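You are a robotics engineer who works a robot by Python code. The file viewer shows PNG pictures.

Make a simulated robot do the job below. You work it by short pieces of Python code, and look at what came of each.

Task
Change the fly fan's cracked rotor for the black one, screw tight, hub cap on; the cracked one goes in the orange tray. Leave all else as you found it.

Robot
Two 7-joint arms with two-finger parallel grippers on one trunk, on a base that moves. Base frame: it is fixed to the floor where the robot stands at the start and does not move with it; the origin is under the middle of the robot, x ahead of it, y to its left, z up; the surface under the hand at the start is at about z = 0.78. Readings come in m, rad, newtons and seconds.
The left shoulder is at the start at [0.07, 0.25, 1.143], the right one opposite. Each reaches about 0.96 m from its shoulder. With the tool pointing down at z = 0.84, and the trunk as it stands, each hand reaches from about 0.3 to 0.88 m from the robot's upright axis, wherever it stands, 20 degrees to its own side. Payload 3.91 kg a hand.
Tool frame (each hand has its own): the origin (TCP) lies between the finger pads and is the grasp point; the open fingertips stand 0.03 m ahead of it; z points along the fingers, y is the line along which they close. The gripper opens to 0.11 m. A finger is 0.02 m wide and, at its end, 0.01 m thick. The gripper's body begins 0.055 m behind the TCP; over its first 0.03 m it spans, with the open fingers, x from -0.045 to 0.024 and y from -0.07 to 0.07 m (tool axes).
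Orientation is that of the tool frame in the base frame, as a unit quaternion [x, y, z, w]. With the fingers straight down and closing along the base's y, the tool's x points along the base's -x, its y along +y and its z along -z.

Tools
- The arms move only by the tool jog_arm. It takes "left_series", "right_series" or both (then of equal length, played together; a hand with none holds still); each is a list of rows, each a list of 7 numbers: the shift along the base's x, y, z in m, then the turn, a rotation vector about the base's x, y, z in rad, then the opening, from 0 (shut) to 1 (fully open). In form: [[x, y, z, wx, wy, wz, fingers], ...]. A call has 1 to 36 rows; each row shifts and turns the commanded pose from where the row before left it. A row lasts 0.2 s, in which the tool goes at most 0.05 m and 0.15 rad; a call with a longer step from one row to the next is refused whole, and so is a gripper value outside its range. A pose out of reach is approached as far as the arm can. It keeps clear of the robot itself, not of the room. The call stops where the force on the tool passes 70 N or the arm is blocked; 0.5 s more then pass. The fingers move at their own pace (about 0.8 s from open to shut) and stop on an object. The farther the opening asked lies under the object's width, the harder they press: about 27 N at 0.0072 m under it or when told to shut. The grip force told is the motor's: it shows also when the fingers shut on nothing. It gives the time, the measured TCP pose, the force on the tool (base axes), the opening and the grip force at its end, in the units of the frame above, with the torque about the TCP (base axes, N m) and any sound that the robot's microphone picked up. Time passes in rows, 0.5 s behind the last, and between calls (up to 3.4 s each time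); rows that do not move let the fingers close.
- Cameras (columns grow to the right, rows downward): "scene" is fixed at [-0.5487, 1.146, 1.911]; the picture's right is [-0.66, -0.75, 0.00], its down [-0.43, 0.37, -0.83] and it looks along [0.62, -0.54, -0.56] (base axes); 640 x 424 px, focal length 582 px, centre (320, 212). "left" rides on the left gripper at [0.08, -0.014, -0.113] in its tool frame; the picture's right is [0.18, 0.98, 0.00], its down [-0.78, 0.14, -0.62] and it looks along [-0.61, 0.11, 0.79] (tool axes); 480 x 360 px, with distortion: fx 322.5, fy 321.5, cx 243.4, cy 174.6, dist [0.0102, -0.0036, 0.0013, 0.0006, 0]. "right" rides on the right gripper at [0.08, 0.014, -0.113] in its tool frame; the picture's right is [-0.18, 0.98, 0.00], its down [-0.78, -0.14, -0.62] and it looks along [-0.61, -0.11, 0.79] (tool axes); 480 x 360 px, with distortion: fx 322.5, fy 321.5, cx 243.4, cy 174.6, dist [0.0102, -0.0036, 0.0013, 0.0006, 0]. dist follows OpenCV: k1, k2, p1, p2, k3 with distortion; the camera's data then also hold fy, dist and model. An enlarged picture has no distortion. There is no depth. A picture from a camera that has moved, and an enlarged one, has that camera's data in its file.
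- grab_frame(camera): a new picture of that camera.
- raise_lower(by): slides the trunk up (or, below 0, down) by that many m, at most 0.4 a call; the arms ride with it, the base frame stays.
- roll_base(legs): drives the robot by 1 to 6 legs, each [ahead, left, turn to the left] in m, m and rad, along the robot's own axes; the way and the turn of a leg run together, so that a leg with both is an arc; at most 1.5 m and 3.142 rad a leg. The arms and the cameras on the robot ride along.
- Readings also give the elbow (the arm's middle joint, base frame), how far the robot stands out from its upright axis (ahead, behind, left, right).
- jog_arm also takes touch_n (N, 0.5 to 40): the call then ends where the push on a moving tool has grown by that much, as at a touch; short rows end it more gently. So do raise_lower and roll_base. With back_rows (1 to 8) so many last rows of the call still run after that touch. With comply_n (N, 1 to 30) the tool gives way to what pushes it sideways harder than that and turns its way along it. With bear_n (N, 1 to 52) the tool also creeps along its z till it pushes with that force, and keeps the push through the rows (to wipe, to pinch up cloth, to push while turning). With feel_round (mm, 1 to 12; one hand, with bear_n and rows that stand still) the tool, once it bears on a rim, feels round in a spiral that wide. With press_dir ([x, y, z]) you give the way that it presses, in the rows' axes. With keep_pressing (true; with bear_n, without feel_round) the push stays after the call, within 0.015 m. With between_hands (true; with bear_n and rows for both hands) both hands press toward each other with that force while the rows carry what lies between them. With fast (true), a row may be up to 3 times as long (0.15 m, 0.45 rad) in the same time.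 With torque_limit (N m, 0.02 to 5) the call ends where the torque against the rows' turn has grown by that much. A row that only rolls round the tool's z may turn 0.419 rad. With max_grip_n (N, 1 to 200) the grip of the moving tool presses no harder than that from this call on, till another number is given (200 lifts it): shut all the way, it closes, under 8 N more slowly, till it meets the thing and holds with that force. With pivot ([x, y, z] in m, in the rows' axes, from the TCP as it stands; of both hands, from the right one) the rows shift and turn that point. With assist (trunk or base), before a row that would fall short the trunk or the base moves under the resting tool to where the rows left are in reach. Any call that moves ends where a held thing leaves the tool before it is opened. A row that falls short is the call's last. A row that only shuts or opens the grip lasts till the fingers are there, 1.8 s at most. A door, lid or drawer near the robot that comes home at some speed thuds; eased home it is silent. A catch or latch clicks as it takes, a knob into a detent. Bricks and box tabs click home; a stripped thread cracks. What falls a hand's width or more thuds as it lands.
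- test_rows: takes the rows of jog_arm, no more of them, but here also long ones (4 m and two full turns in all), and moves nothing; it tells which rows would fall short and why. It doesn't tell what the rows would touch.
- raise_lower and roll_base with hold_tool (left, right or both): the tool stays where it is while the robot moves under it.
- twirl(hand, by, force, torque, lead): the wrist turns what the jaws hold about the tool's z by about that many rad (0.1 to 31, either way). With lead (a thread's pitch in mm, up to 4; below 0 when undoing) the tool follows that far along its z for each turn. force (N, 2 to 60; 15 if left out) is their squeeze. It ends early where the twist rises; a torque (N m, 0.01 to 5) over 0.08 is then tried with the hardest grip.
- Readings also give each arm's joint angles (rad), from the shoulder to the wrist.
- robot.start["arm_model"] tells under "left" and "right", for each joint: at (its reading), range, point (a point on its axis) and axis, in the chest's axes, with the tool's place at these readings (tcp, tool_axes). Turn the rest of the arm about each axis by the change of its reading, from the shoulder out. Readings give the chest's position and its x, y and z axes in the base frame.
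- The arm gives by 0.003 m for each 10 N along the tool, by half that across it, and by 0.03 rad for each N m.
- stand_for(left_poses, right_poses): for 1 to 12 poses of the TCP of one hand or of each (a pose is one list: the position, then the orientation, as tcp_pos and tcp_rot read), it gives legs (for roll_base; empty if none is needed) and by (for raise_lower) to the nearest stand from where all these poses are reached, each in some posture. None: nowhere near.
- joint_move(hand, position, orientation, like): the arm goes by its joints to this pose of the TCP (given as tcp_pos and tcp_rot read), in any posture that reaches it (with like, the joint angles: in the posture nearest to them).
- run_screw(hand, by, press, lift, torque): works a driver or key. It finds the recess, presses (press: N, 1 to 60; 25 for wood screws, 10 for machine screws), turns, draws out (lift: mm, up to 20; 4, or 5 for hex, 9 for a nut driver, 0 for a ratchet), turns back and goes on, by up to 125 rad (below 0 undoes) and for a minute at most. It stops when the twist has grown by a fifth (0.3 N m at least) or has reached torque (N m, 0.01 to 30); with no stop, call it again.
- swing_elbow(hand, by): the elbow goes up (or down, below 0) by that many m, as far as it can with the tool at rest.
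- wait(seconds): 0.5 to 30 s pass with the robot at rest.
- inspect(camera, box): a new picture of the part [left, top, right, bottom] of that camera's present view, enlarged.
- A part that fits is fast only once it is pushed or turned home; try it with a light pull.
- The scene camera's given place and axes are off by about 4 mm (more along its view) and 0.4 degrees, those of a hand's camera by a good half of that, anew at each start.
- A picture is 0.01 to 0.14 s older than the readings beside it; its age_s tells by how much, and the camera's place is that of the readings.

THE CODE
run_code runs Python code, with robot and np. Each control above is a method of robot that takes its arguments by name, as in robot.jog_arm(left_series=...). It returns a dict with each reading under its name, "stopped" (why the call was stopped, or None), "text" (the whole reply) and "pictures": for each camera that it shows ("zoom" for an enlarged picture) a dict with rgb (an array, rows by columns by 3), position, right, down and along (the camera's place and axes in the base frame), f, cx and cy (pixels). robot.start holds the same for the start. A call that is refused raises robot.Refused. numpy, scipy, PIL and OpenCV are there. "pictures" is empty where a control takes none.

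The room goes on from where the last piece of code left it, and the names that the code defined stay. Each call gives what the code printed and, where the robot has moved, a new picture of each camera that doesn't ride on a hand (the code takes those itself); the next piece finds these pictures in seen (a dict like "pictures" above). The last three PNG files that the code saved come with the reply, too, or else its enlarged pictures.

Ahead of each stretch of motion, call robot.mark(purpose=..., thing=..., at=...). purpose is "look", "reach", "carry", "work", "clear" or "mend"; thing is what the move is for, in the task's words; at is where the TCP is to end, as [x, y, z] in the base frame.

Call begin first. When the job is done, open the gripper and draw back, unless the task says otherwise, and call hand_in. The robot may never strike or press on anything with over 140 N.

Request:
begin()

```text
The code runs in /workdir/runs/start0.
clock: 0.0
left_tcp_pos: [0.5561, 0.4482, 1.1592]
left_tcp_rot: [0.0, 1.0, 0.001, -0.001]
left_contact_force: [0.0, -0.4, 0.0]
left_moment: [0.0, 0.0, 0.01]
left_opening: 0.1099
left_gripper_force: 0.2
left_joint angles: [1.799, 1.121, -1.326, 1.62, 1.702, -2.012, 0.541]
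left_elbow: [0.2558, 0.6036, 1.1897]
right_tcp_pos: [0.4963, -0.068, 1.1902]
right_tcp_rot: [0.0, 1.0, -0.002, -0.001]
right_contact_force: [-0.1, -0.9, -0.5]
right_moment: [-0.01, 0.02, -0.03]
right_opening: 0.11
right_gripper_force: 0.0
right_joint angles: [1.911, 0.468, -1.349, 1.777, -1.183, 1.861, -1.742]
right_elbow: [0.4122, -0.412, 1.2684]
trunk travel left (down, up): [-0.578, 0.362]
robot x, y, heading: [0.0001, 0.001, -0.001]
stands out: [0.613, 0.29, 0.678, 0.484]
chest position: [0.005, 0.0019, 1.143]
chest axes: [[1.0, 0.0, -0.0038], [0.0, 1.0, -0.0012], [0.0038, 0.0012, 1.0]]
at 0 s; pictures: scene
```

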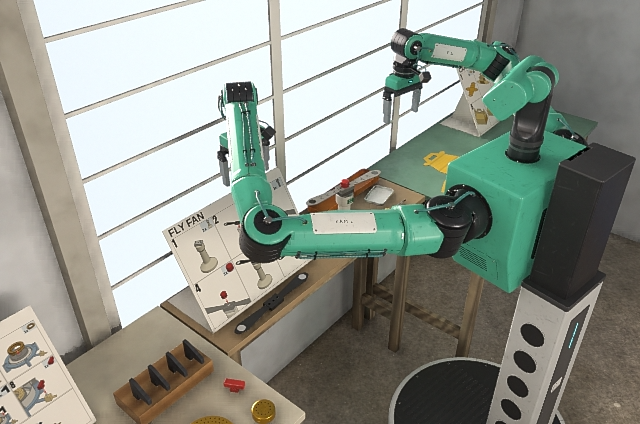

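```python
from PIL import Image
import os
def save(p,name,scale=1):
    im=Image.fromarray(np.asarray(p['rgb']).astype(np.uint8))
    if scale!=1: im=im.resize((int(im.width*scale),int(im.height*scale)),Image.LANCZOS)
    im.save(name)
print(robot.start.keys())
print(robot.start['arm_model'])
L=robot.grab_frame(camera='left'); R=robot.grab_frame(camera='right')
print(L['text'])
print({k:v for k,v in L['pictures']['left'].items() if k!='rgb'})
print({k:v for k,v in R['pictures']['right'].items() if k!='rgb'})
save(L['pictures']['left'],'l0.png',2); save(R['pictures']['right'],'r0.png',2)
Z=robot.inspect(camera='scene',box=[150,140,450,360])
save(Z['pictures']['zoom'],'z0.png')
print({k:v for k,v in Z['pictures']['zoom'].items() if k!='rgb'}, Z['pictures']['zoom']['rgb'].shape)
```

```text
dict_keys(['stopped', 'text', 'clock', 'left_tcp_pos', 'left_tcp_rot', 'left_contact_force', 'left_moment', 'left_opening', 'left_gripper_force', 'left_joint angles', 'left_elbow', 'right_tcp_pos', 'right_tcp_rot', 'right_contact_force', 'right_moment', 'right_opening', 'right_gripper_force', 'right_joint angles', 'right_elbow', 'trunk travel left (down, up)', 'robot x, y, heading', 'stands out', 'chest position', 'chest axes', 'pictures', 'arm_model'])
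{'left': {'at': [1.80013, 1.11998, -1.32628, 1.61949, 1.70222, -2.01202, 0.5414], 'range': [[-1.15192, 2.96706], [-0.40143, 2.56563], [-2.56563, 2.56563], [0.03491, 2.51327], [-2.86234, 2.86234], [-2.00713, 2.00713], [-3.00197, 3.00197]], 'point': [[0.0657, 0.173, 0.0008], [0.0657, 0.2486, 0.0009], [0.1165, 0.3566, 0.0131], [0.2511, 0.6002, 0.0503], [0.3518, 0.5625, 0.1039], [0.546, 0.4451, 0.2124], [0.5464, 0.4452, 0.1574]], 'axis': [[0.0, -1.0, -0.0012], [-0.2311, -0.0012, 0.9729], [-0.4239, -0.9, -0.1018], [0.4363, -0.1044, -0.8937], [-0.7721, 0.4666, -0.4314], [-0.5152, -0.8571, -0.0048], [-0.0066, -0.0016, 1.0]], 'slides': [False, False, False, False, False, False, False], 'tcp': [0.5473, 0.4454, 0.0224], 'tool_axes': [[-1.0, -0.0001, -0.0066], [-0.0001, 1.0, 0.0016], [0.0066, 0.0016, -1.0]]}, 'right': {'at': [1.91131, 0.46845, -1.34862, 1.77657, -1.18351, 1.86087, -1.74201], 'range': [[-1.15192, 2.96706], [-0.40143, 2.56563], [-2.56563, 2.56563], [0.03491, 2.51327], [-2.86234, 2.86234], [-2.00713, 2.00713], [-3.00197, 3.00197]], 'point': [[0.0657, -0.1758, 0.0004], [0.0657, -0.2514, 0.0003], [0.1665, -0.3056, 0.0364], [0.4084, -0.4147, 0.1277], [0.4454, -0.3083, 0.1692], [0.486, -0.0708, 0.2417], [0.4864, -0.0708, 0.1867]], 'axis': [[0.0, -1.0, -0.0012], [0.3376, 0.0011, -0.9413], [0.8399, -0.4519, 0.3007], [-0.423, -0.1977, 0.8843], [0.1615, 0.9438, 0.2883], [-0.9853, 0.1705, -0.0062], [0.0065, 0.0013, -1.0]], 'slides': [False, False, False, False, False, False, False], 'tcp': [0.4872, -0.0706, 0.0517], 'tool_axes': [[-1.0, 0.0, -0.0065], [0.0, 1.0, 0.0013], [0.0065, 0.0013, -1.0]]}}
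taken
{'position': array([0.4754, 0.4342, 1.2721]), 'right': array([-1.780e-01,  9.841e-01, -7.000e-04]), 'down': array([0.7761, 0.1408, 0.6146]), 'along': array([ 0.605 ,  0.1089, -0.7888]), 'f': 322.5, 'cx': 243.4, 'cy': 174.6, 'fy': 321.5, 'dist': array([ 0.0102, -0.0036,  0.0013,  0.0006,  0.    ]), 'model': 'radial', 'age_s': 0.042}
{'position': array([ 0.4165, -0.0539,  1.3036]), 'right': array([ 0.1781,  0.984 , -0.0018]), 'down': array([ 0.7754, -0.1392,  0.6158]), 'along': array([ 0.6058, -0.1111, -0.7878]), 'f': 322.5, 'cx': 243.4, 'cy': 174.6, 'fy': 321.5, 'dist': array([ 0.0102, -0.0036,  0.0013,  0.0006,  0.    ]), 'model': 'radial', 'age_s': 0.03}
{'position': array([-0.5487,  1.146 ,  1.911 ]), 'right': array([-0.6561, -0.7546,  0.    ]), 'down': array([-0.4255,  0.3699, -0.8259]), 'along': array([ 0.6233, -0.5419, -0.5638]), 'f': 1122.6, 'cx': 358.5, 'cy': 138.8, 'age_s': 0.107} (424, 640, 3)
at 0 s; pictures: l0.png, r0.png, z0.png
```

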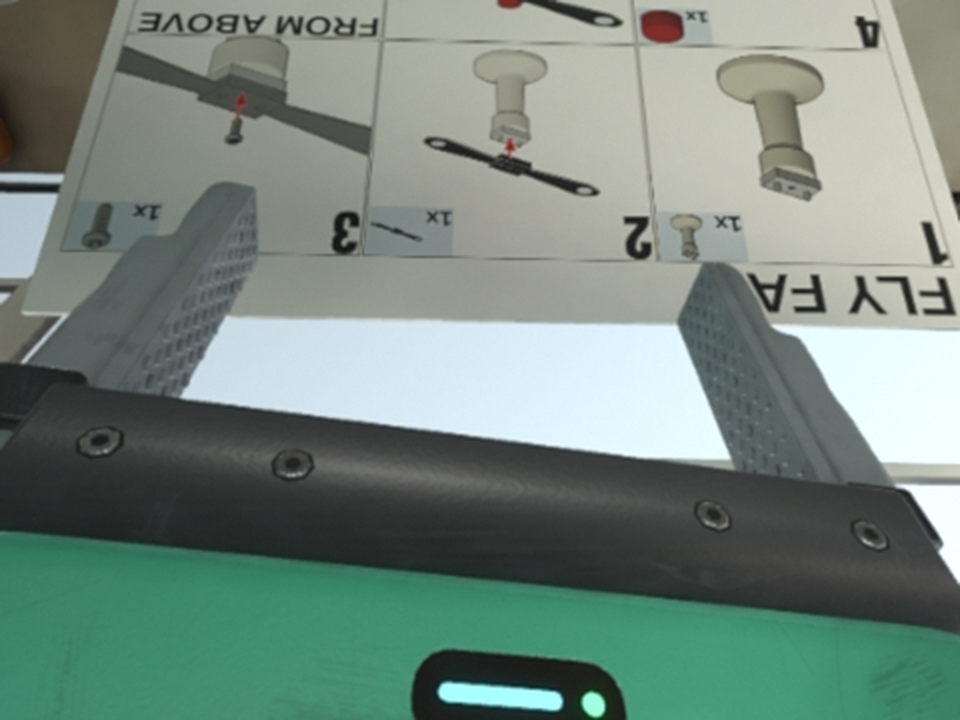

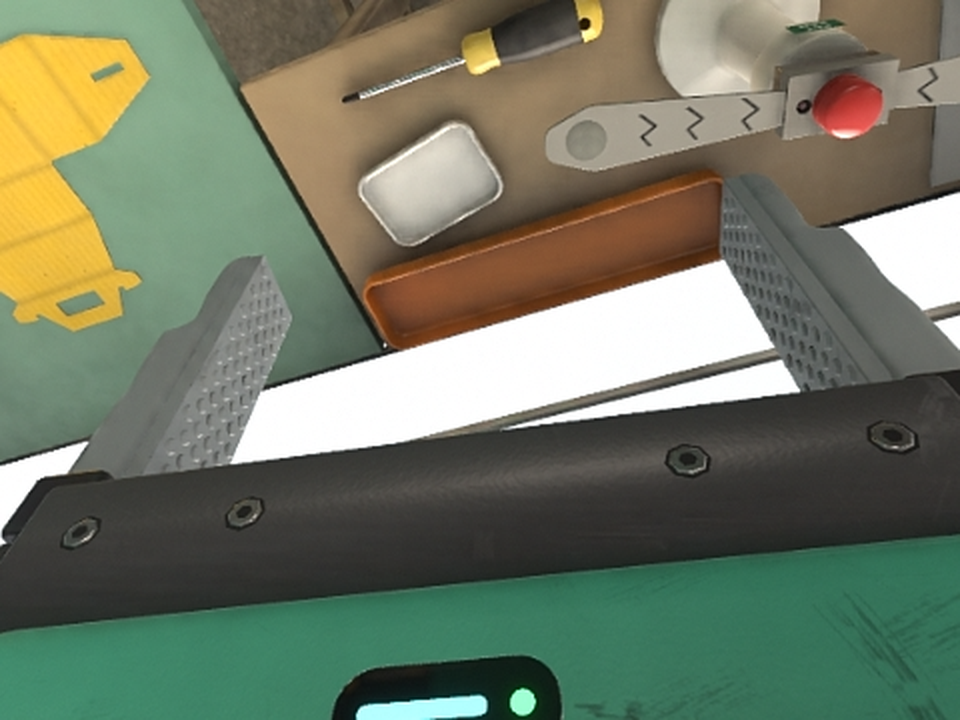

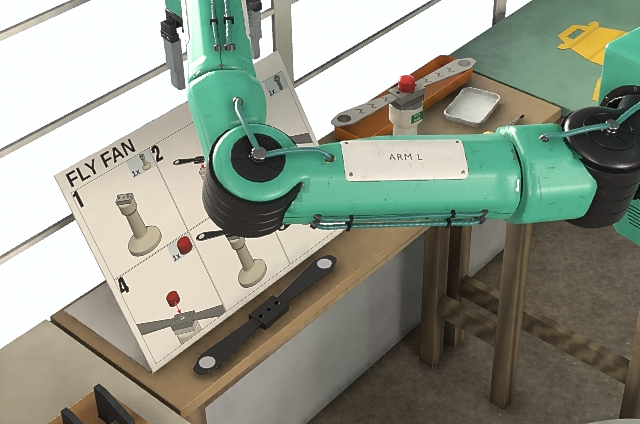

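```python
def zoom(cam,box,name,rot=False,scale=1.5):
    Z=robot.inspect(camera=cam,box=box)['pictures']['zoom']
    im=Image.fromarray(np.asarray(Z['rgb']).astype(np.uint8))
    if rot: im=im.rotate(180)
    im=im.resize((int(im.width*scale),int(im.height*scale)),Image.LANCZOS)
    im.save(name); return Z
z1=zoom('scene',[160,200,310,340],'z1.png')
z2=zoom('scene',[300,160,410,230],'z2.png')
z3=zoom('scene',[225,265,325,340],'z3.png')
```

```text
at 0 s; pictures: z1.png, z2.png, z3.png
```

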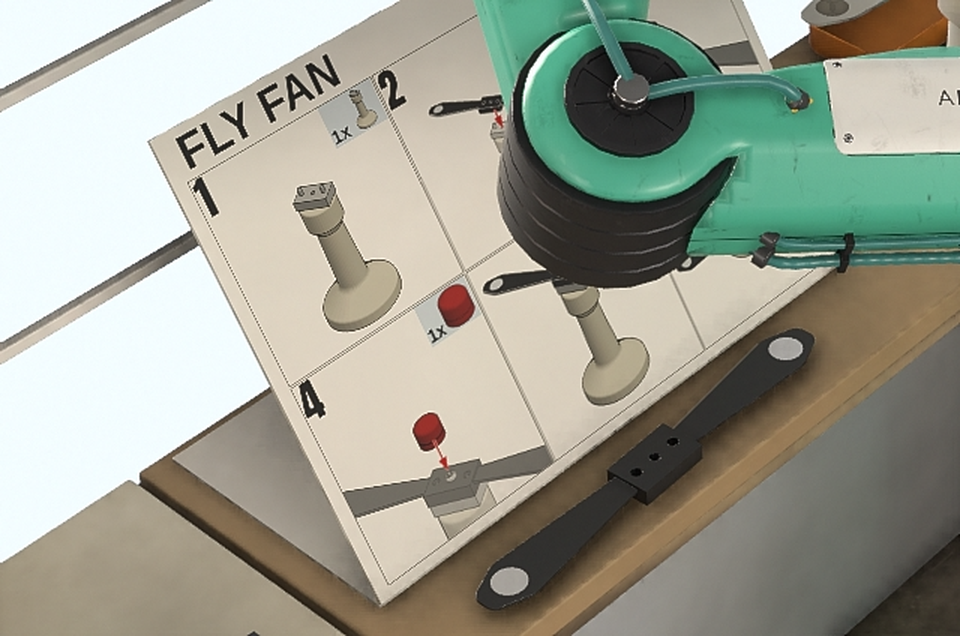

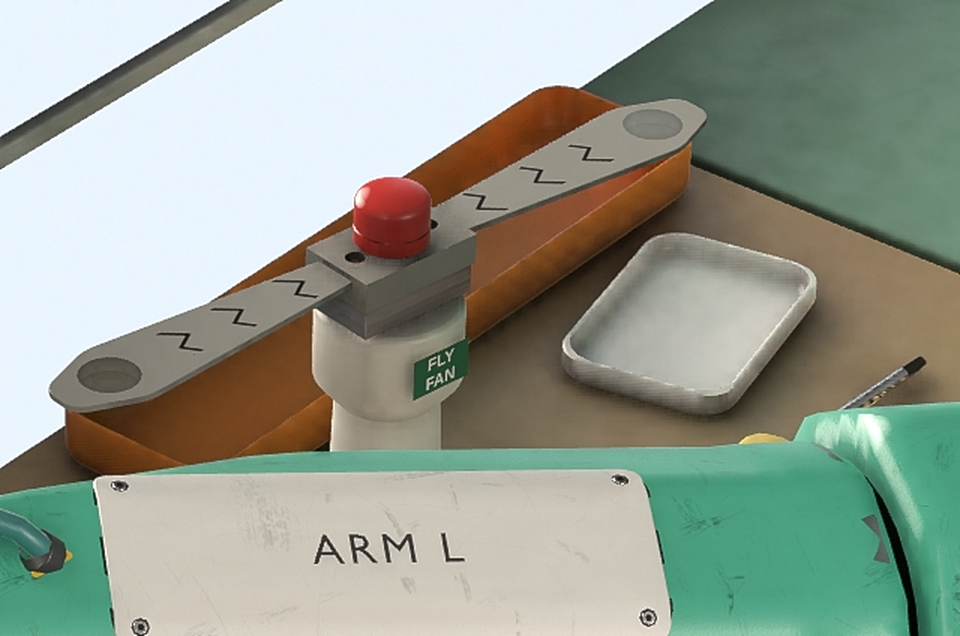

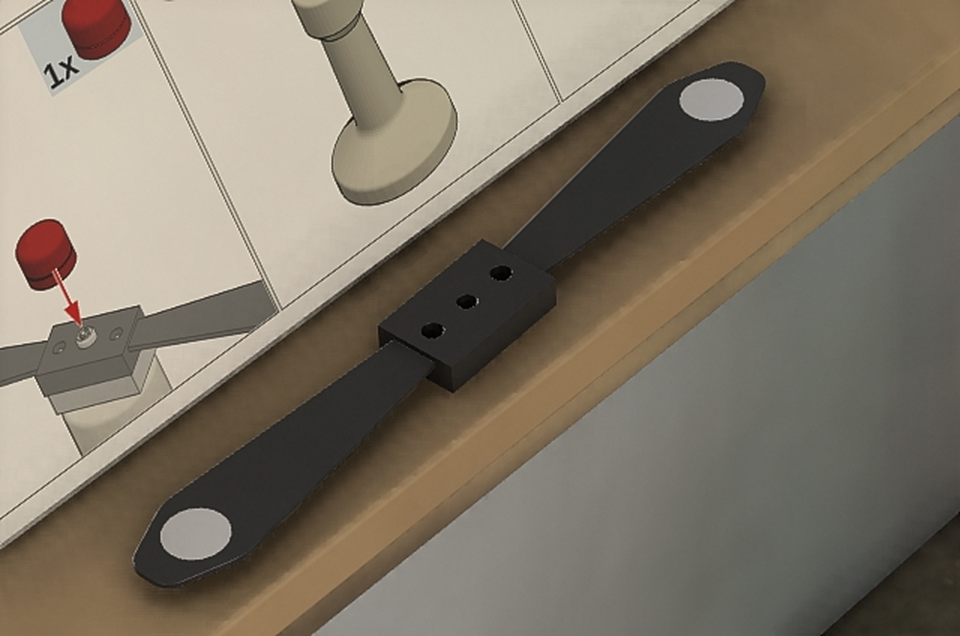

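```python
z4=zoom('left',[40,0,220,135],'z4.png',True,2)
z5=zoom('left',[180,0,440,135],'z5.png',True,2)
z6=zoom('right',[360,0,480,90],'z6.png',False,2)
```

```text
at 0 s; pictures: z4.png, z5.png, z6.png
```

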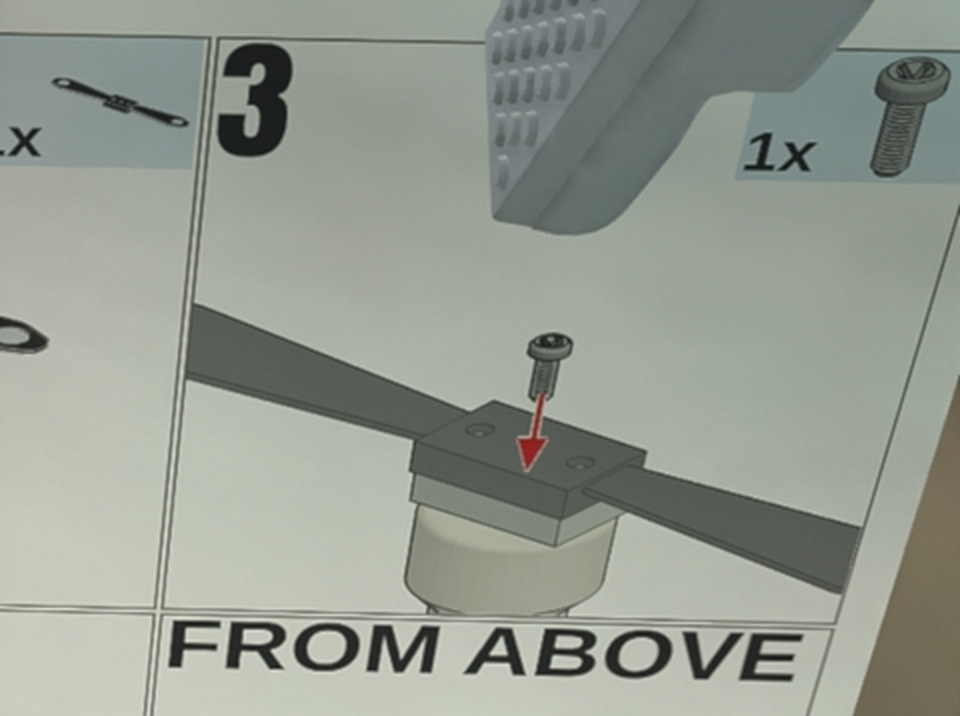

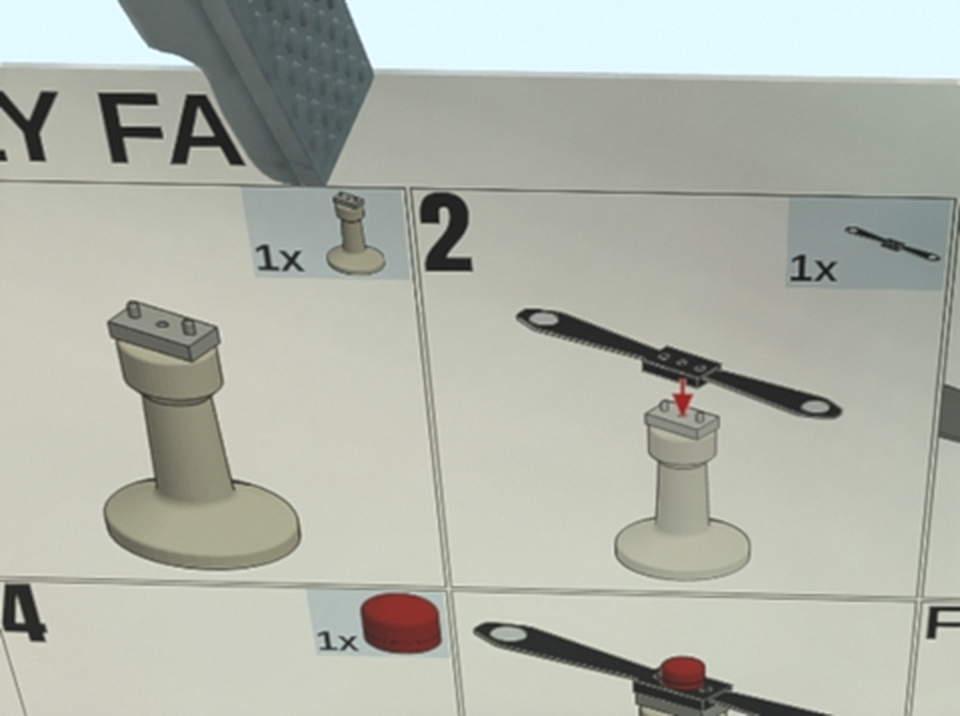

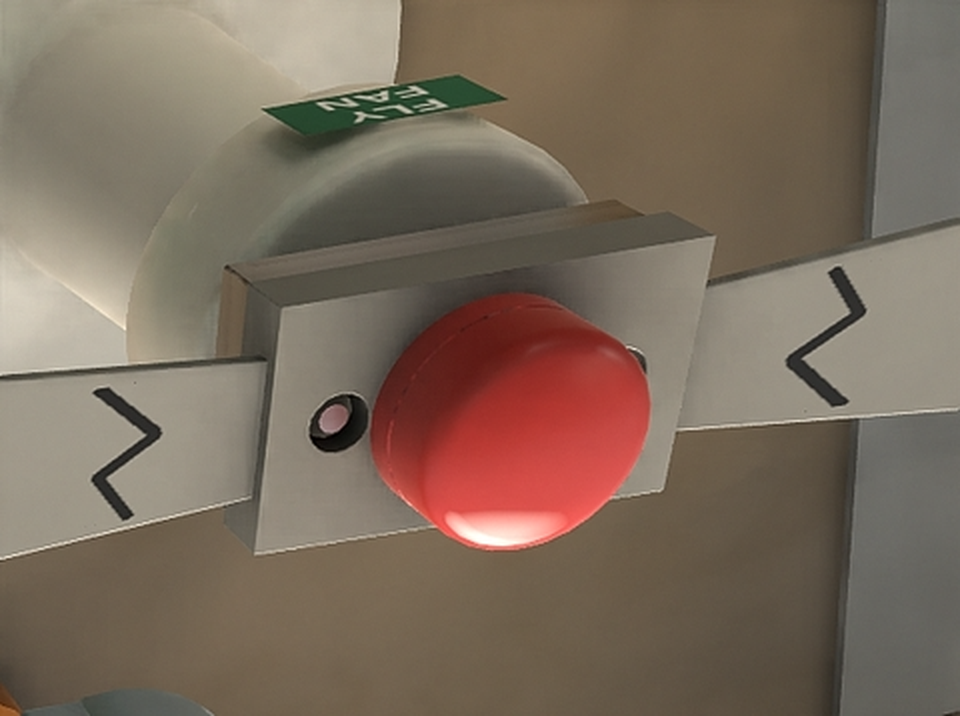

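```python
z7=zoom('right',[160,0,320,70],'z7.png',False,2)
z8=zoom('right',[160,20,240,80],'z8.png',False,2)
z9=zoom('right',[160,0,400,180],'z9.png',False,2)
for z in (z1,z2,z3,z6,z7,z8,z9): print({k:v for k,v in z.items() if k!='rgb'}, z['rgb'].shape)
```

```text
{'position': array([-0.5487,  1.146 ,  1.911 ]), 'right': array([-0.6561, -0.7546,  0.    ]), 'down': array([-0.4255,  0.3699, -0.8259]), 'along': array([ 0.6233, -0.5419, -0.5638]), 'f': 1764.0, 'cx': 577.4, 'cy': 36.3, 'age_s': 0.107} (424, 640, 3)
{'position': array([-0.5487,  1.146 ,  1.911 ]), 'right': array([-0.6561, -0.7546,  0.    ]), 'down': array([-0.4255,  0.3699, -0.8259]), 'along': array([ 0.6233, -0.5419, -0.5638]), 'f': 3388.9, 'cx': 116.4, 'cy': 310.9, 'age_s': 0.107} (424, 640, 3)
{'position': array([-0.5487,  1.146 ,  1.911 ]), 'right': array([-0.6561, -0.7546,  0.    ]), 'down': array([-0.4255,  0.3699, -0.8259]), 'along': array([ 0.6233, -0.5419, -0.5638]), 'f': 3292.9, 'cx': 574.4, 'cy': -299.6, 'age_s': 0.107} (424, 640, 3)
{'position': array([ 0.4165, -0.0539,  1.3036]), 'right': array([ 0.1781,  0.984 , -0.0018]), 'down': array([ 0.7754, -0.1392,  0.6158]), 'along': array([ 0.6058, -0.1111, -0.7878]), 'f': 1282.4, 'cx': -459.0, 'cy': 695.2, 'age_s': 0.03} (358, 480, 3)
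{'position': array([ 0.4165, -0.0539,  1.3036]), 'right': array([ 0.1781,  0.984 , -0.0018]), 'down': array([ 0.7754, -0.1392,  0.6158]), 'along': array([ 0.6058, -0.1111, -0.7878]), 'f': 968.6, 'cx': 250.3, 'cy': 560.8, 'age_s': 0.03} (358, 480, 3)
{'position': array([ 0.4165, -0.0539,  1.3036]), 'right': array([ 0.1781,  0.984 , -0.0018]), 'down': array([ 0.7754, -0.1392,  0.6158]), 'along': array([ 0.6058, -0.1111, -0.7878]), 'f': 1920.1, 'cx': 498.3, 'cy': 923.2, 'age_s': 0.03} (358, 480, 3)
{'position': array([ 0.4165, -0.0539,  1.3036]), 'right': array([ 0.1781,  0.984 , -0.0018]), 'down': array([ 0.7754, -0.1392,  0.6158]), 'along': array([ 0.6058, -0.1111, -0.7878]), 'f': 640.6, 'cx': 167.6, 'cy': 347.5, 'age_s': 0.03} (358, 480, 3)
at 0 s; pictures: z7.png, z8.png, z9.png
```

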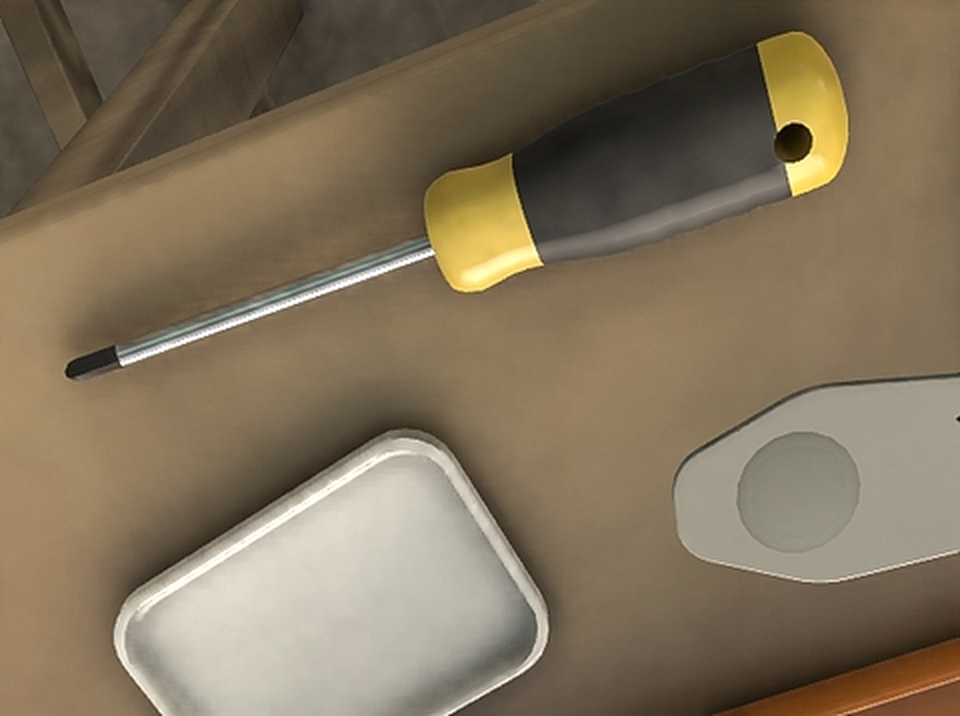

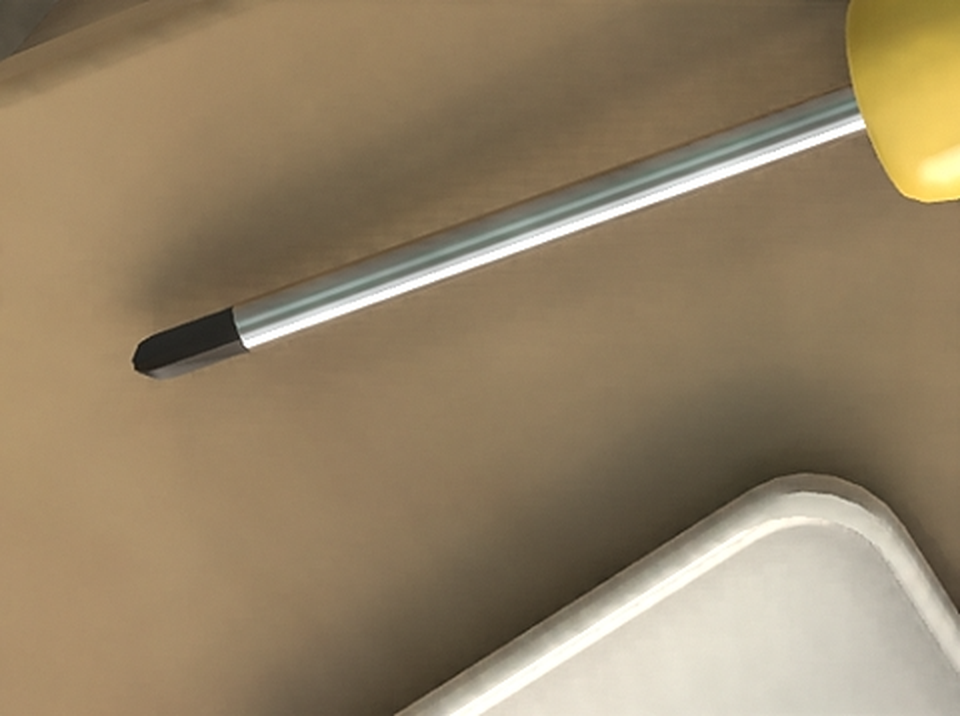

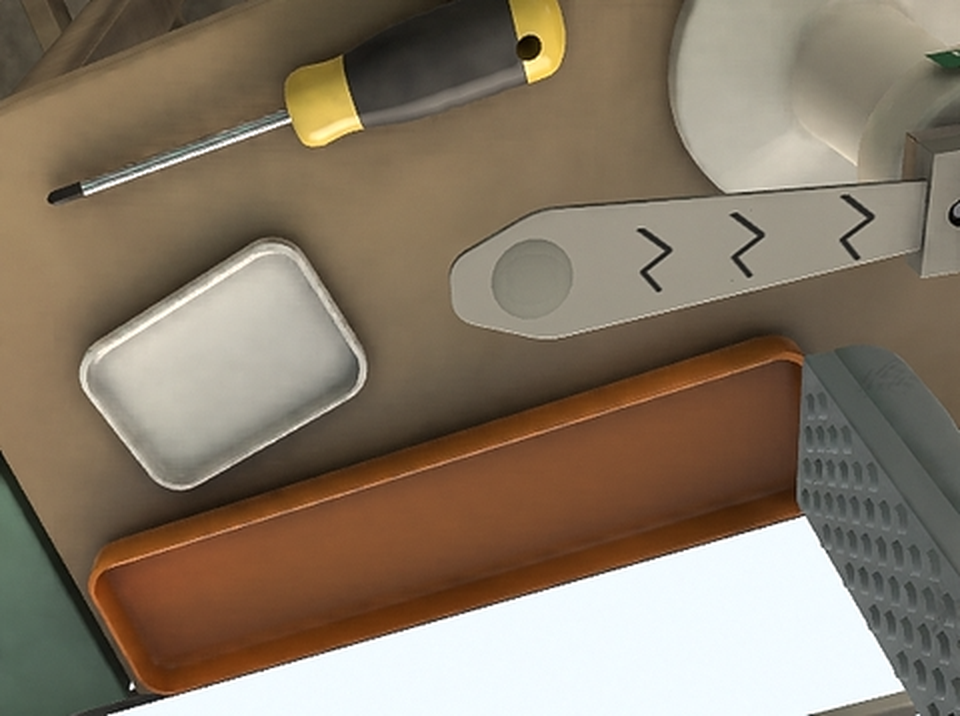

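```python
import cv2
from scipy.spatial.transform import Rotation as Rot
np.set_printoptions(precision=4,suppress=True)
def axes(p):
    M=np.array([p['right'],p['down'],p['along']]).T
    U,_,Vt=np.linalg.svd(M); return U@Vt
def ray(p,u,v,s=1):
    u/=s; v/=s
    if 'dist' in p and p.get('dist') is not None:
        K=np.array([[p['f'],0,p['cx']],[0,p['fy'],p['cy']],[0,0,1]])
        x,y=cv2.undistortPoints(np.array([[[u,v]]],float),K,np.array(p['dist'],float))[0,0]
    else:
        x=(u-p['cx'])/p['f']; y=(v-p['cy'])/p.get('fy',p['f'])
    d=axes(p)@np.array([x,y,1]); return np.array(p['position']),d/np.linalg.norm(d)
def onz(p,u,v,z,s=1):
    o,d=ray(p,u,v,s); return o+d*(z-o[2])/d[2]
def tri(*rays):
    A=np.zeros((3,3)); b=np.zeros(3)
    for o,d in rays:
        M=np.eye(3)-np.outer(d,d); A+=M; b+=M@o
    X=np.linalg.solve(A,b)
    return X,[round(float(np.linalg.norm(np.cross(X-o,d))),4) for o,d in rays]
def proj(p,X,s=1):
    c=axes(p).T@(np.array(X)-np.array(p['position']))
    x,y=c[0]/c[2],c[1]/c[2]
    if 'dist' in p and p.get('dist') is not None:
        k1,k2,p1,p2,k3=p['dist']; r2=x*x+y*y; k=1+k1*r2+k2*r2*r2+k3*r2**3
        x,y=x*k+2*p1*x*y+p2*(r2+2*x*x), y*k+p1*(r2+2*y*y)+2*p2*x*y
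    return np.array([(x*p['f']+p['cx'])*s,(y*p.get('fy',p['f'])+p['cy'])*s])
print('hole R',tri(ray(z2,434,224,1.5),ray(z6,339,422,2)))
print('corner near-right',tri(ray(z2,476,232,1.5),ray(z6,281,307,2)))
print('corner near-left',tri(ray(z2,364,286,1.5),ray(z6,715,236,2)))
print('corner far-left',tri(ray(z2,307,247,1.5),ray(z6,663,490,2)))
print('disc R',tri(ray(z2,652,124,1.5),ray(z7,798,491,2)))
print('driver tip',tri(ray(z2,925,360,1.5),ray(z8,133,362,2)))
print('cap top',tri(ray(z2,392,195,1.5),ray(z6,540,447,2)))
print('dish',tri(ray(z2,690,314,1.5),ray(z9,224,366,2)))
for n,u,v in [('blk c',467,301),('h1',432,330),('h2',501,273),('d1',195,533),('d2',711,99),('c1',379,324),('c2',483,239),('c3',556,281),('c4',453,368)]:
    print(n,onz(z3,u,v,0.795,1.5))
```

```text
hole R (array([0.5419, 0.0801, 0.9767]), [0.0028, 0.0028])
corner near-right (array([0.5277, 0.0723, 0.9761]), [0.0018, 0.0018])
corner near-left (array([0.5294, 0.1237, 0.9742]), [0.0015, 0.0015])
corner far-left (array([0.5596, 0.1228, 0.9755]), [0.0015, 0.0015])
disc R (array([ 0.5402, -0.0269,  0.9762]), [0.0025, 0.0025])
driver tip (array([ 0.5427, -0.1935,  0.8012]), [0.0052, 0.0052])
cap top (array([0.5438, 0.0976, 0.9938]), [0.0014, 0.0014])
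dish (array([ 0.618 , -0.1393,  0.8098]), [0.003, 0.003])
blk c [0.4407 0.4572 0.795 ]
h1 [0.4372 0.4741 0.795 ]
h2 [0.444  0.4406 0.795 ]
d1 [0.4127 0.5843 0.795 ]
d2 [0.4661 0.3325 0.795 ]
c1 [0.4508 0.4855 0.795 ]
c2 [0.461  0.4351 0.795 ]
c3 [0.429  0.4293 0.795 ]
c4 [0.4186 0.4796 0.795 ]
at 0 s; pictures: none, as the robot has not moved
```

```python
S0=robot.start['pictures']['scene']; L0=L['pictures']['left']; R0=R['pictures']['right']
# driver
for n,u,v in [('tip',66,372),('neck',432,248),('butt',848,108),('mid',640,175),('sideA',690,62),('sideB',735,217),('collarA',455,170),('collarB',490,287),('waistA',511,153),('waistB',543,264)]:
    print(n,onz(z7,u,v,0.795,2))
# tray rim corners
for n,u,v in [('nr',92,562),('fr',150,694),('nl',790,338),('far',800,517)]:
    print('tray',n,onz(z9,u,v,0.81,2))
print('tray far right',tri(ray(z2,560,88,1.5),ray(z9,150,691,2)))
print('tray near right',tri(ray(z2,690,142,1.5),ray(z9,97,558,2)))
for n,u,v in [('a',85,362),('b',280,240),('c',365,375),('d',175,488)]:
    print('dish',n,onz(z9,u,v,0.795,2))
# sign
print('sign BL',onz(z1,383,604,0.78,1.5),'sign bottom',onz(z1,838,272,0.78,1.5),'foot back',onz(z1,173,458,0.78,1.5))
print('sign 2-corner',tri(ray(z1,374,77,1.5),ray(z5,960-409,716-188,2)))
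print('sign 4-corner',tri(ray(z1,466,272,1.5),ray(z5,960-447,716-589,2)))
print('sign TR',tri(ray(Z['pictures']['zoom'],278,52),ray(L0,22,312,2)))
print('sign foot in right cam',onz(R0,932,186,0.78,2),onz(R0,942,0,0.78,2))
print('table corner',onz(R0,243,88,0.78,2),onz(R0,385,348,0.78,2),onz(R0,900,206,0.78,2),onz(z1,140,474,0.78,1.5))
# window bars: lines along y
def xz(p,u,v,s):
    o,d=ray(p,u,v,s); return o[[0,2]],d[[0,2]]/np.linalg.norm(d[[0,2]])
for p,pts,s in [(R0,[(500,424),(770,355),(945,310)],2),(L0,[(700,465),(930,474)],2),(S0,[(100,192),(210,157),(300,128),(380,102),(115,243),(200,207),(300,172),(380,143),(120,285),(165,265)],1)]:
    for u,v in pts:
        o,d=xz(p,u,v,s); print(u,v,[round(float(o[1]+d[1]/d[0]*(x-o[0])),3) for x in (0.75,0.8,0.85,0.9,1.0)])
zz=zoom('scene',[60,60,460,330],'zz.png')
```

```text
tip [ 0.5483 -0.1917  0.795 ]
neck [ 0.5357 -0.0936  0.795 ]
butt [0.5228 0.0094 0.795 ]
mid [ 0.5284 -0.0409  0.795 ]
sideA [ 0.5065 -0.0262  0.795 ]
sideB [ 0.5419 -0.0194  0.795 ]
collarA [ 0.5194 -0.0846  0.795 ]
collarB [ 0.5472 -0.0812  0.795 ]
waistA [ 0.5182 -0.0707  0.795 ]
waistB [ 0.5443 -0.0673  0.795 ]
tray nr [ 0.7014 -0.2182  0.81  ]
tray fr [ 0.7794 -0.2125  0.81  ]
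tray nl [0.6494 0.0885 0.81  ]
tray far [0.7342 0.0959 0.81  ]
tray far right (array([ 0.7622, -0.2076,  0.8263]), [0.0031, 0.0031])
tray near right (array([ 0.6853, -0.2087,  0.8324]), [0.0016, 0.0016])
dish a [ 0.6148 -0.1972  0.795 ]
dish b [ 0.5796 -0.1065  0.795 ]
dish c [ 0.6413 -0.0828  0.795 ]
dish d [ 0.6792 -0.1752  0.795 ]
sign BL [0.4583 0.6426 0.78  ] sign bottom [0.5171 0.2446 0.78  ] foot back [0.6487 0.6741 0.78  ]
sign 2-corner (array([0.5996, 0.5306, 1.0289]), [0.0016, 0.0016])
sign 4-corner (array([0.538 , 0.5214, 0.9155]), [0.0033, 0.0033])
sign TR (array([0.6544, 0.2693, 1.056 ]), [0.0057, 0.0057])
sign foot in right cam [0.711  0.2785 0.78  ] [0.5616 0.2515 0.78  ]
table corner [ 0.5294 -0.269   0.78  ] [ 0.799  -0.2306  0.78  ] [0.7258 0.2556 0.78  ] [0.6492 0.6964 0.78  ]
500 424 [0.962, 0.911, 0.86, 0.809, 0.706]
770 355 [0.925, 0.869, 0.812, 0.755, 0.642]
945 310 [0.9, 0.84, 0.78, 0.719, 0.598]
700 465 [1.0, 0.951, 0.901, 0.852, 0.753]
930 474 [0.981, 0.928, 0.875, 0.822, 0.716]
100 192 [1.126, 1.096, 1.065, 1.035, 0.975]
210 157 [1.11, 1.079, 1.048, 1.017, 0.955]
300 128 [1.094, 1.063, 1.031, 1.0, 0.937]
380 102 [1.078, 1.046, 1.014, 0.982, 0.918]
115 243 [0.962, 0.925, 0.889, 0.852, 0.779]
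200 207 [0.962, 0.926, 0.889, 0.853, 0.78]
300 172 [0.935, 0.898, 0.86, 0.823, 0.748]
380 143 [0.913, 0.874, 0.836, 0.797, 0.72]
120 285 [0.821, 0.779, 0.737, 0.695, 0.611]
165 265 [0.818, 0.776, 0.734, 0.692, 0.608]
at 0 s; pictures: zz.png
```

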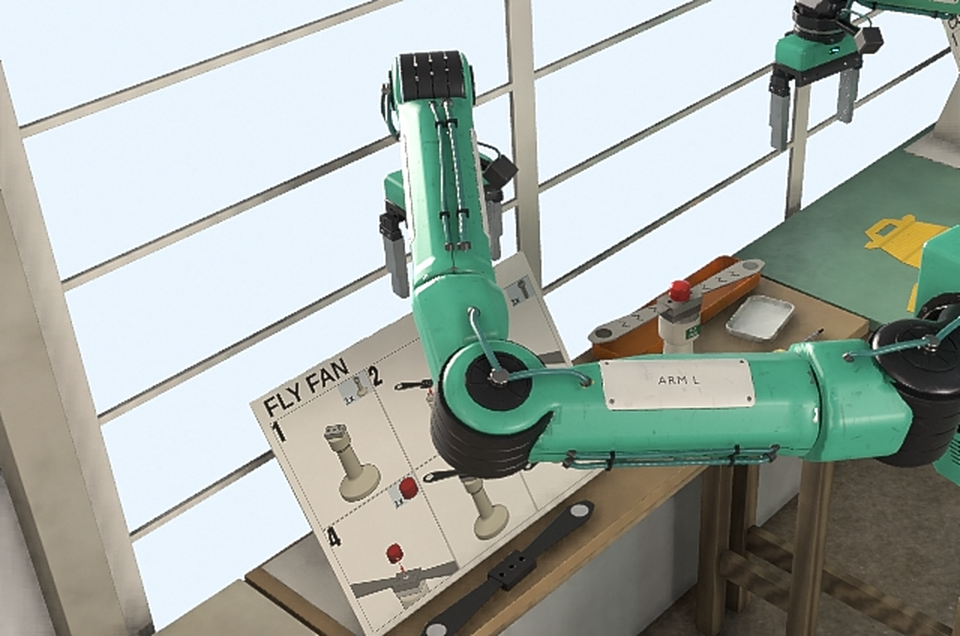

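```python
nb=np.array([np.cos(np.radians(8.6)),np.sin(np.radians(8.6)),0])
for p,pts,s in [(R0,[(500,424),(770,355),(945,310)],2),(L0,[(700,465),(930,474)],2),(zz,[(135,536),(270,457),(548,287),(785,181),(930,116),(105,418),(380,301),(545,184),(770,98),(65,285),(385,156),(540,72)],1.5)]:
    for u,v in pts:
        o,d=ray(p,u,v,s); print(u,v,[round(float((o+d*(x-o@nb)/(d@nb))[2]),3) for x in (0.75,0.8,0.85,0.9,1.0,1.1)])
print('table back n',np.array([0.799,-0.2306,0])@nb,'front',np.array([0.5294,-0.269,0])@nb)
print('green back',onz(zz,790,218,0.78,1.5)@nb,onz(R0,10,462,0.78,2)@nb)
# mullion: vertical line intersect
for a,b in [((L0,20,340,2),(zz,520,150,1.5))]:
    o1,d1=ray(*a);o2,d2=ray(*b)
    t=np.linalg.solve(np.array([d1[:2],-d2[:2]]).T,o2[:2]-o1[:2]); X=o1+d1*t[0]; print('mullion',X,X@nb)

AM=robot.start['arm_model']
state=robot.start
def fk(hand,q,st=None):
    st=st or state; m=AM[hand]
    Rm=np.eye(3); t=np.zeros(3); pts=[]
    for i in range(7):
        p=np.array(m['point'][i]); a=np.array(m['axis'][i]); a=a/np.linalg.norm(a)
        pts.append(Rm@p+t)
        Ri=Rot.from_rotvec(a*(q[i]-m['at'][i])).as_matrix()
        t=t+Rm@(p-Ri@p); Rm=Rm@Ri
    C=np.array(st['chest axes']).T; c=np.array(st['chest position'])
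    T=np.array(m['tool_axes']).T
    return C@(Rm@np.array(m['tcp'])+t)+c, C@Rm@T, [C@p+c for p in pts]
for h in ('left','right'):
    p,Rm,pts=fk(h,state[h+'_joint angles']); print(p,Rm,pts[3])
```

```text
500 424 [0.937, 0.884, 0.831, 0.778, 0.672, 0.566]
770 355 [0.932, 0.879, 0.825, 0.771, 0.664, 0.557]
945 310 [0.929, 0.875, 0.821, 0.767, 0.659, 0.551]
700 465 [1.077, 1.031, 0.986, 0.94, 0.849, 0.758]
930 474 [1.079, 1.034, 0.989, 0.944, 0.854, 0.764]
135 536 [0.918, 0.874, 0.83, 0.786, 0.697, 0.608]
270 457 [0.918, 0.874, 0.83, 0.785, 0.697, 0.608]
548 287 [0.929, 0.885, 0.841, 0.798, 0.71, 0.622]
785 181 [0.868, 0.822, 0.775, 0.729, 0.636, 0.542]
930 116 [0.817, 0.768, 0.719, 0.67, 0.573, 0.475]
105 418 [1.076, 1.039, 1.002, 0.965, 0.89, 0.816]
380 301 [1.044, 1.005, 0.966, 0.928, 0.85, 0.773]
545 184 [1.086, 1.049, 1.013, 0.976, 0.902, 0.829]
770 98 [1.036, 0.997, 0.958, 0.919, 0.841, 0.763]
65 285 [1.236, 1.206, 1.176, 1.146, 1.086, 1.025]
385 156 [1.223, 1.192, 1.161, 1.131, 1.069, 1.008]
540 72 [1.242, 1.212, 1.183, 1.153, 1.093, 1.033]
table back n 0.7555334982584383 front 0.483222620739927
green back 0.7584110020232705 0.7691169891141719
mullion [0.9036 0.0763 0.799 ] 0.9048741058509625
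[0.5522 0.4477 1.1623] [[-1.     -0.0003  0.0021]
 [-0.0003  1.      0.0004]
 [-0.0021  0.0004 -1.    ]] [0.256  0.6024 1.1913]
[ 0.4921 -0.0685  1.1926] [[-1.     -0.0008  0.0018]
 [-0.0008  1.     -0.0006]
 [-0.0018 -0.0006 -1.    ]] [ 0.414  -0.4125  1.2696]
at 0 s; pictures: none, as the robot has not moved
```

```python
from scipy.spatial.transform import Slerp
from scipy.optimize import least_squares
grip={'left':1.0,'right':1.0}
def upd(r,show=True,hands=('left','right')):
    global state
    if 'left_tcp_pos' in r: state=r
    if show:
        print('t',r.get('clock'),'stopped:',r.get('stopped'))
        for h in hands:
            Rm=Rot.from_quat(r[h+'_tcp_rot']).as_matrix()
            print(h,np.array(r[h+'_tcp_pos']),'x',Rm[:,0].round(3),'z',Rm[:,2].round(3),'F',r[h+'_contact_force'],'M',r[h+'_moment'],'op',r[h+'_opening'],'gf',r[h+'_gripper_force'],'q',r[h+'_joint angles'])
        known=set(robot.start.keys())
        for k in r:
            if k not in known: print('  ',k,':',r[k])
    return r
def pose(h): return np.array(state[h+'_tcp_pos'],float),Rot.from_quat(state[h+'_tcp_rot'])
def ori(z,x):
    z=np.array(z,float); z/=np.linalg.norm(z); x=np.array(x,float); x-=z*(x@z); x/=np.linalg.norm(x)
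    return Rot.from_matrix(np.array([x,np.cross(z,x),z]).T)
def down(deg): # tool x heading in deg
    a=np.radians(deg); return ori([0,0,-1],[np.cos(a),np.sin(a),0])
def dense(h,wps,start=None,smooth=0.03,v=0.045,w=0.14):
    p,Rr=start or pose(h); g=grip[h]
    P=[p];Q=[Rr];G=[g];T=[0.0]
    for wp in wps:
        p2=P[-1] if wp[0] is None else np.array(wp[0],float); R2=Q[-1] if wp[1] is None else wp[1]; g2=G[-1] if wp[2] is None else wp[2]
        vv=wp[3] if len(wp)>3 else v
        T.append(T[-1]+max(np.linalg.norm(p2-P[-1])/vv,(R2*Q[-1].inv()).magnitude()/w,0.3))
        P.append(p2);Q.append(R2);G.append(g2)
    return np.array(T),np.array(P),Rot.concatenate(Q),np.array(G)
def sample(D,n):
    T,P,Q,G=D
    wts=np.ones(n)
    if n>=4: wts[0]=wts[-1]=0.5
    ts=np.concatenate([[0],np.cumsum(wts)])/wts.sum()*T[-1]; ts[-1]=T[-1]; ts=np.clip(ts,0,T[-1])
    PP=np.array([np.interp(ts,T,P[:,i]) for i in range(3)]).T; QQ=Slerp(T,Q)(ts); GG=np.interp(ts,T,G)
    return [[*map(float,PP[i+1]-PP[i]),*map(float,(QQ[i+1]*QQ[i].inv()).as_rotvec()),float(np.clip(GG[i+1],0,1))] for i in range(n)]
def plan(left=None,right=None,**kw):
    D={h:dense(h,w,**kw) for h,w in (('left',left),('right',right)) if w}
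    t=max(d[0][-1] for d in D.values()); n=int(np.ceil(t))
    if n>=3: n+=1
    return {h+'_series':sample(d,n) for h,d in D.items()}
def play(S,show=True,**kw):
    n=len(next(iter(S.values()))); k=int(np.ceil(n/36)); m=int(np.ceil(n/k))
    for i in range(0,n,m):
        r=robot.jog_arm(**{a:b[i:i+m] for a,b in S.items()},**kw); upd(r,False)
        for a,b in S.items(): grip[a.split('_')[0]]=b[i:i+m][-1][6]
        if r['stopped']: break
    return upd(r,show,[a.split('_')[0] for a in S])
def go(left=None,right=None,v=0.045,w=0.14,**kw): return play(plan(left,right,v=v,w=w),**kw)
def test(left=None,right=None):
    S={}
    for h,wps in (('left',left),('right',right)):
        if wps:
            T,P,Q,G=dense(h,wps)
            S[h+'_series']=[[*map(float,P[i+1]-P[i]),*map(float,(Q[i+1]*Q[i].inv()).as_rotvec()),float(G[i+1])] for i in range(len(T)-1)]
    r=robot.test_rows(**S); print(r['text']); return r
def ik(h,p,Rr,q0,st=None):
    rg=np.array(AM[h]['range']); q0=np.clip(q0,rg[:,0]+1e-3,rg[:,1]-1e-3)
    def f(q):
        a,b,_=fk(h,q,st)
        m=np.maximum(0,0.25-np.minimum(q-rg[:,0],rg[:,1]-q))
        return np.concatenate([(a-p)*10,(Rot.from_matrix(b)*Rr.inv()).as_rotvec()*3,0.05*(q-q0),0.05*m])
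    s=least_squares(f,q0,bounds=(rg[:,0],rg[:,1])); return s.x,np.linalg.norm(s.fun[:6])
def simpath(h,wps,q=None,start=None):
    T,P,Q,G=dense(h,wps,start); q=np.array(state[h+'_joint angles'] if q is None else q)
    for i in range(len(T)-1):
        n=int(np.ceil(T[i+1]-T[i])); emax=0
        for k in range(1,n+1):
            q,e=ik(h,P[i]+(P[i+1]-P[i])*k/n,Slerp([0,1],Q[i:i+2])(k/n),q); emax=max(emax,e)
        print(i,P[i+1],'q',q.round(2),'err',round(emax,3),'elbow',fk(h,q)[2][3].round(2))
    return q
HOLD=ori([1,0,0],[0,0,1])
wl=[([0.45,0.1,1.12],down(130),0.6),([0.52,-0.08,1.05],down(97),None),([0.534,-0.08,0.815],None,None),([0.50,-0.08,1.05],None,None),([0.48,-0.08,1.1],ori([0.7,-0.7,0],[0,0,1]),None),([0.42,0.098,0.96],HOLD,None),([0.53,0.098,0.955],HOLD,None)]
simpath('left',wl)
```

```text
0 [0.45 0.1  1.12] q [ 1.87  0.6  -1.44  2.03  1.93 -1.72  0.6 ] err 0.0 elbow [0.4  0.46 1.25]
1 [ 0.52 -0.08  1.05] q [ 1.74  0.14 -1.52  1.6   1.74 -1.64  0.02] err 0.0 elbow [0.46 0.29 1.21]
2 [ 0.534 -0.08   0.815] q [ 1.44  0.11 -1.76  1.52  1.44 -1.36 -0.01] err 0.0 elbow [0.47 0.28 1.09]
3 [ 0.5  -0.08  1.05] q [ 1.74  0.14 -1.52  1.66  1.75 -1.64  0.08] err 0.0 elbow [0.46 0.29 1.21]
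4 [ 0.48 -0.08  1.1 ] q [ 2.22  0.16 -2.3   2.33 -0.22 -1.24 -0.66] err 0.0 elbow [0.39 0.3  1.37]
5 [0.42  0.098 0.96 ] q [ 1.05  0.54 -1.88  2.49 -0.74 -2.01 -1.61] err 0.005 elbow [0.37 0.44 0.96]
6 [0.53  0.098 0.955] q [ 1.11  0.62 -1.73  2.27 -0.55 -1.7  -1.5 ] err 0.0 elbow [0.37 0.47 0.99]
at 0 s; pictures: none, as the robot has not moved
```

```python
wr=[([0.543,0.098,1.065],down(180),0.45)]
test(right=wr+[([0.543,0.098,1.01],None,None),([0.543,0.098,1.06],None,None),([0.63,-0.14,1.04],None,None),([0.63,-0.14,0.82],None,None)])
robot.mark(purpose='reach',thing='hub cap',at=[0.543,0.098,1.01])
r=go(right=wr)
print(r['text'])
R1=robot.grab_frame(camera='right')['pictures']['right']; save(R1,'r1.png',2)
def zoomat(cam,X,half,name,rot=False):
    p=robot.grab_frame(camera=cam)['pictures'][cam]; u,v=proj(p,X); H,W=p['rgb'].shape[:2]
    hv=half*H/W
    u=np.clip(u,half,W-half); v=np.clip(v,hv,H-hv)
    return zoom(cam,[int(round(u-half)),int(round(v-hv)),int(round(u+half)),int(round(v+hv))],name,rot,1.5 if cam=='scene' else 2)
a1=zoomat('right',[0.544,0.098,0.976],70,'a1.png')
a2=zoomat('scene',[0.544,0.098,1.0],54,'a2.png')
```

```text
every row is in reach
t 2.3 stopped: None
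right [0.5439 0.0982 1.0656] x [-1.     0.    -0.004] z [ 0.004  0.006 -1.   ] F [-0.6, -0.3, -0.1] M [-0.02, 0.0, -0.01] op 0.0497 gf 0.1 q [1.796, 0.093, -1.55, 1.494, -1.358, 1.621, -1.731]
   right joints allow a turn about the tool's z of : [5.236, -1.222]
clock: 2.3
left_tcp_pos: [0.5561, 0.4482, 1.1591]
left_tcp_rot: [0.0, 1.0, 0.0, -0.001]
left_contact_force: [0.4, -0.1, 0.1]
left_moment: [-0.02, 0.0, -0.02]
left_opening: 0.1099
left_gripper_force: 0.0
left_joint angles: [1.801, 1.119, -1.325, 1.618, 1.703, -2.014, 0.543]
left_elbow: [0.2568, 0.6029, 1.1914]
right_tcp_pos: [0.5439, 0.0982, 1.0656]
right_tcp_rot: [0.0, 1.0, 0.003, 0.002]
right_contact_force: [-0.6, -0.3, -0.1]
right_moment: [-0.02, 0.0, -0.01]
right_opening: 0.0497
right_gripper_force: 0.1
right_joint angles: [1.796, 0.093, -1.55, 1.494, -1.358, 1.621, -1.731]
right_elbow: [0.4611, -0.2673, 1.231]
right joints allow a turn about the tool's z of: [5.236, -1.222]
trunk travel left (down, up): [-0.578, 0.362]
robot x, y, heading: [0.0001, 0.001, -0.001]
stands out: [0.613, 0.29, 0.678, 0.325]
chest position: [0.0046, 0.0022, 1.1417]
chest axes: [[1.0, 0.0001, -0.004], [-0.0001, 1.0, -0.0019], [0.004, 0.0019, 1.0]]
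at 2 s; pictures: scene, r1.png, a1.png, a2.png
```

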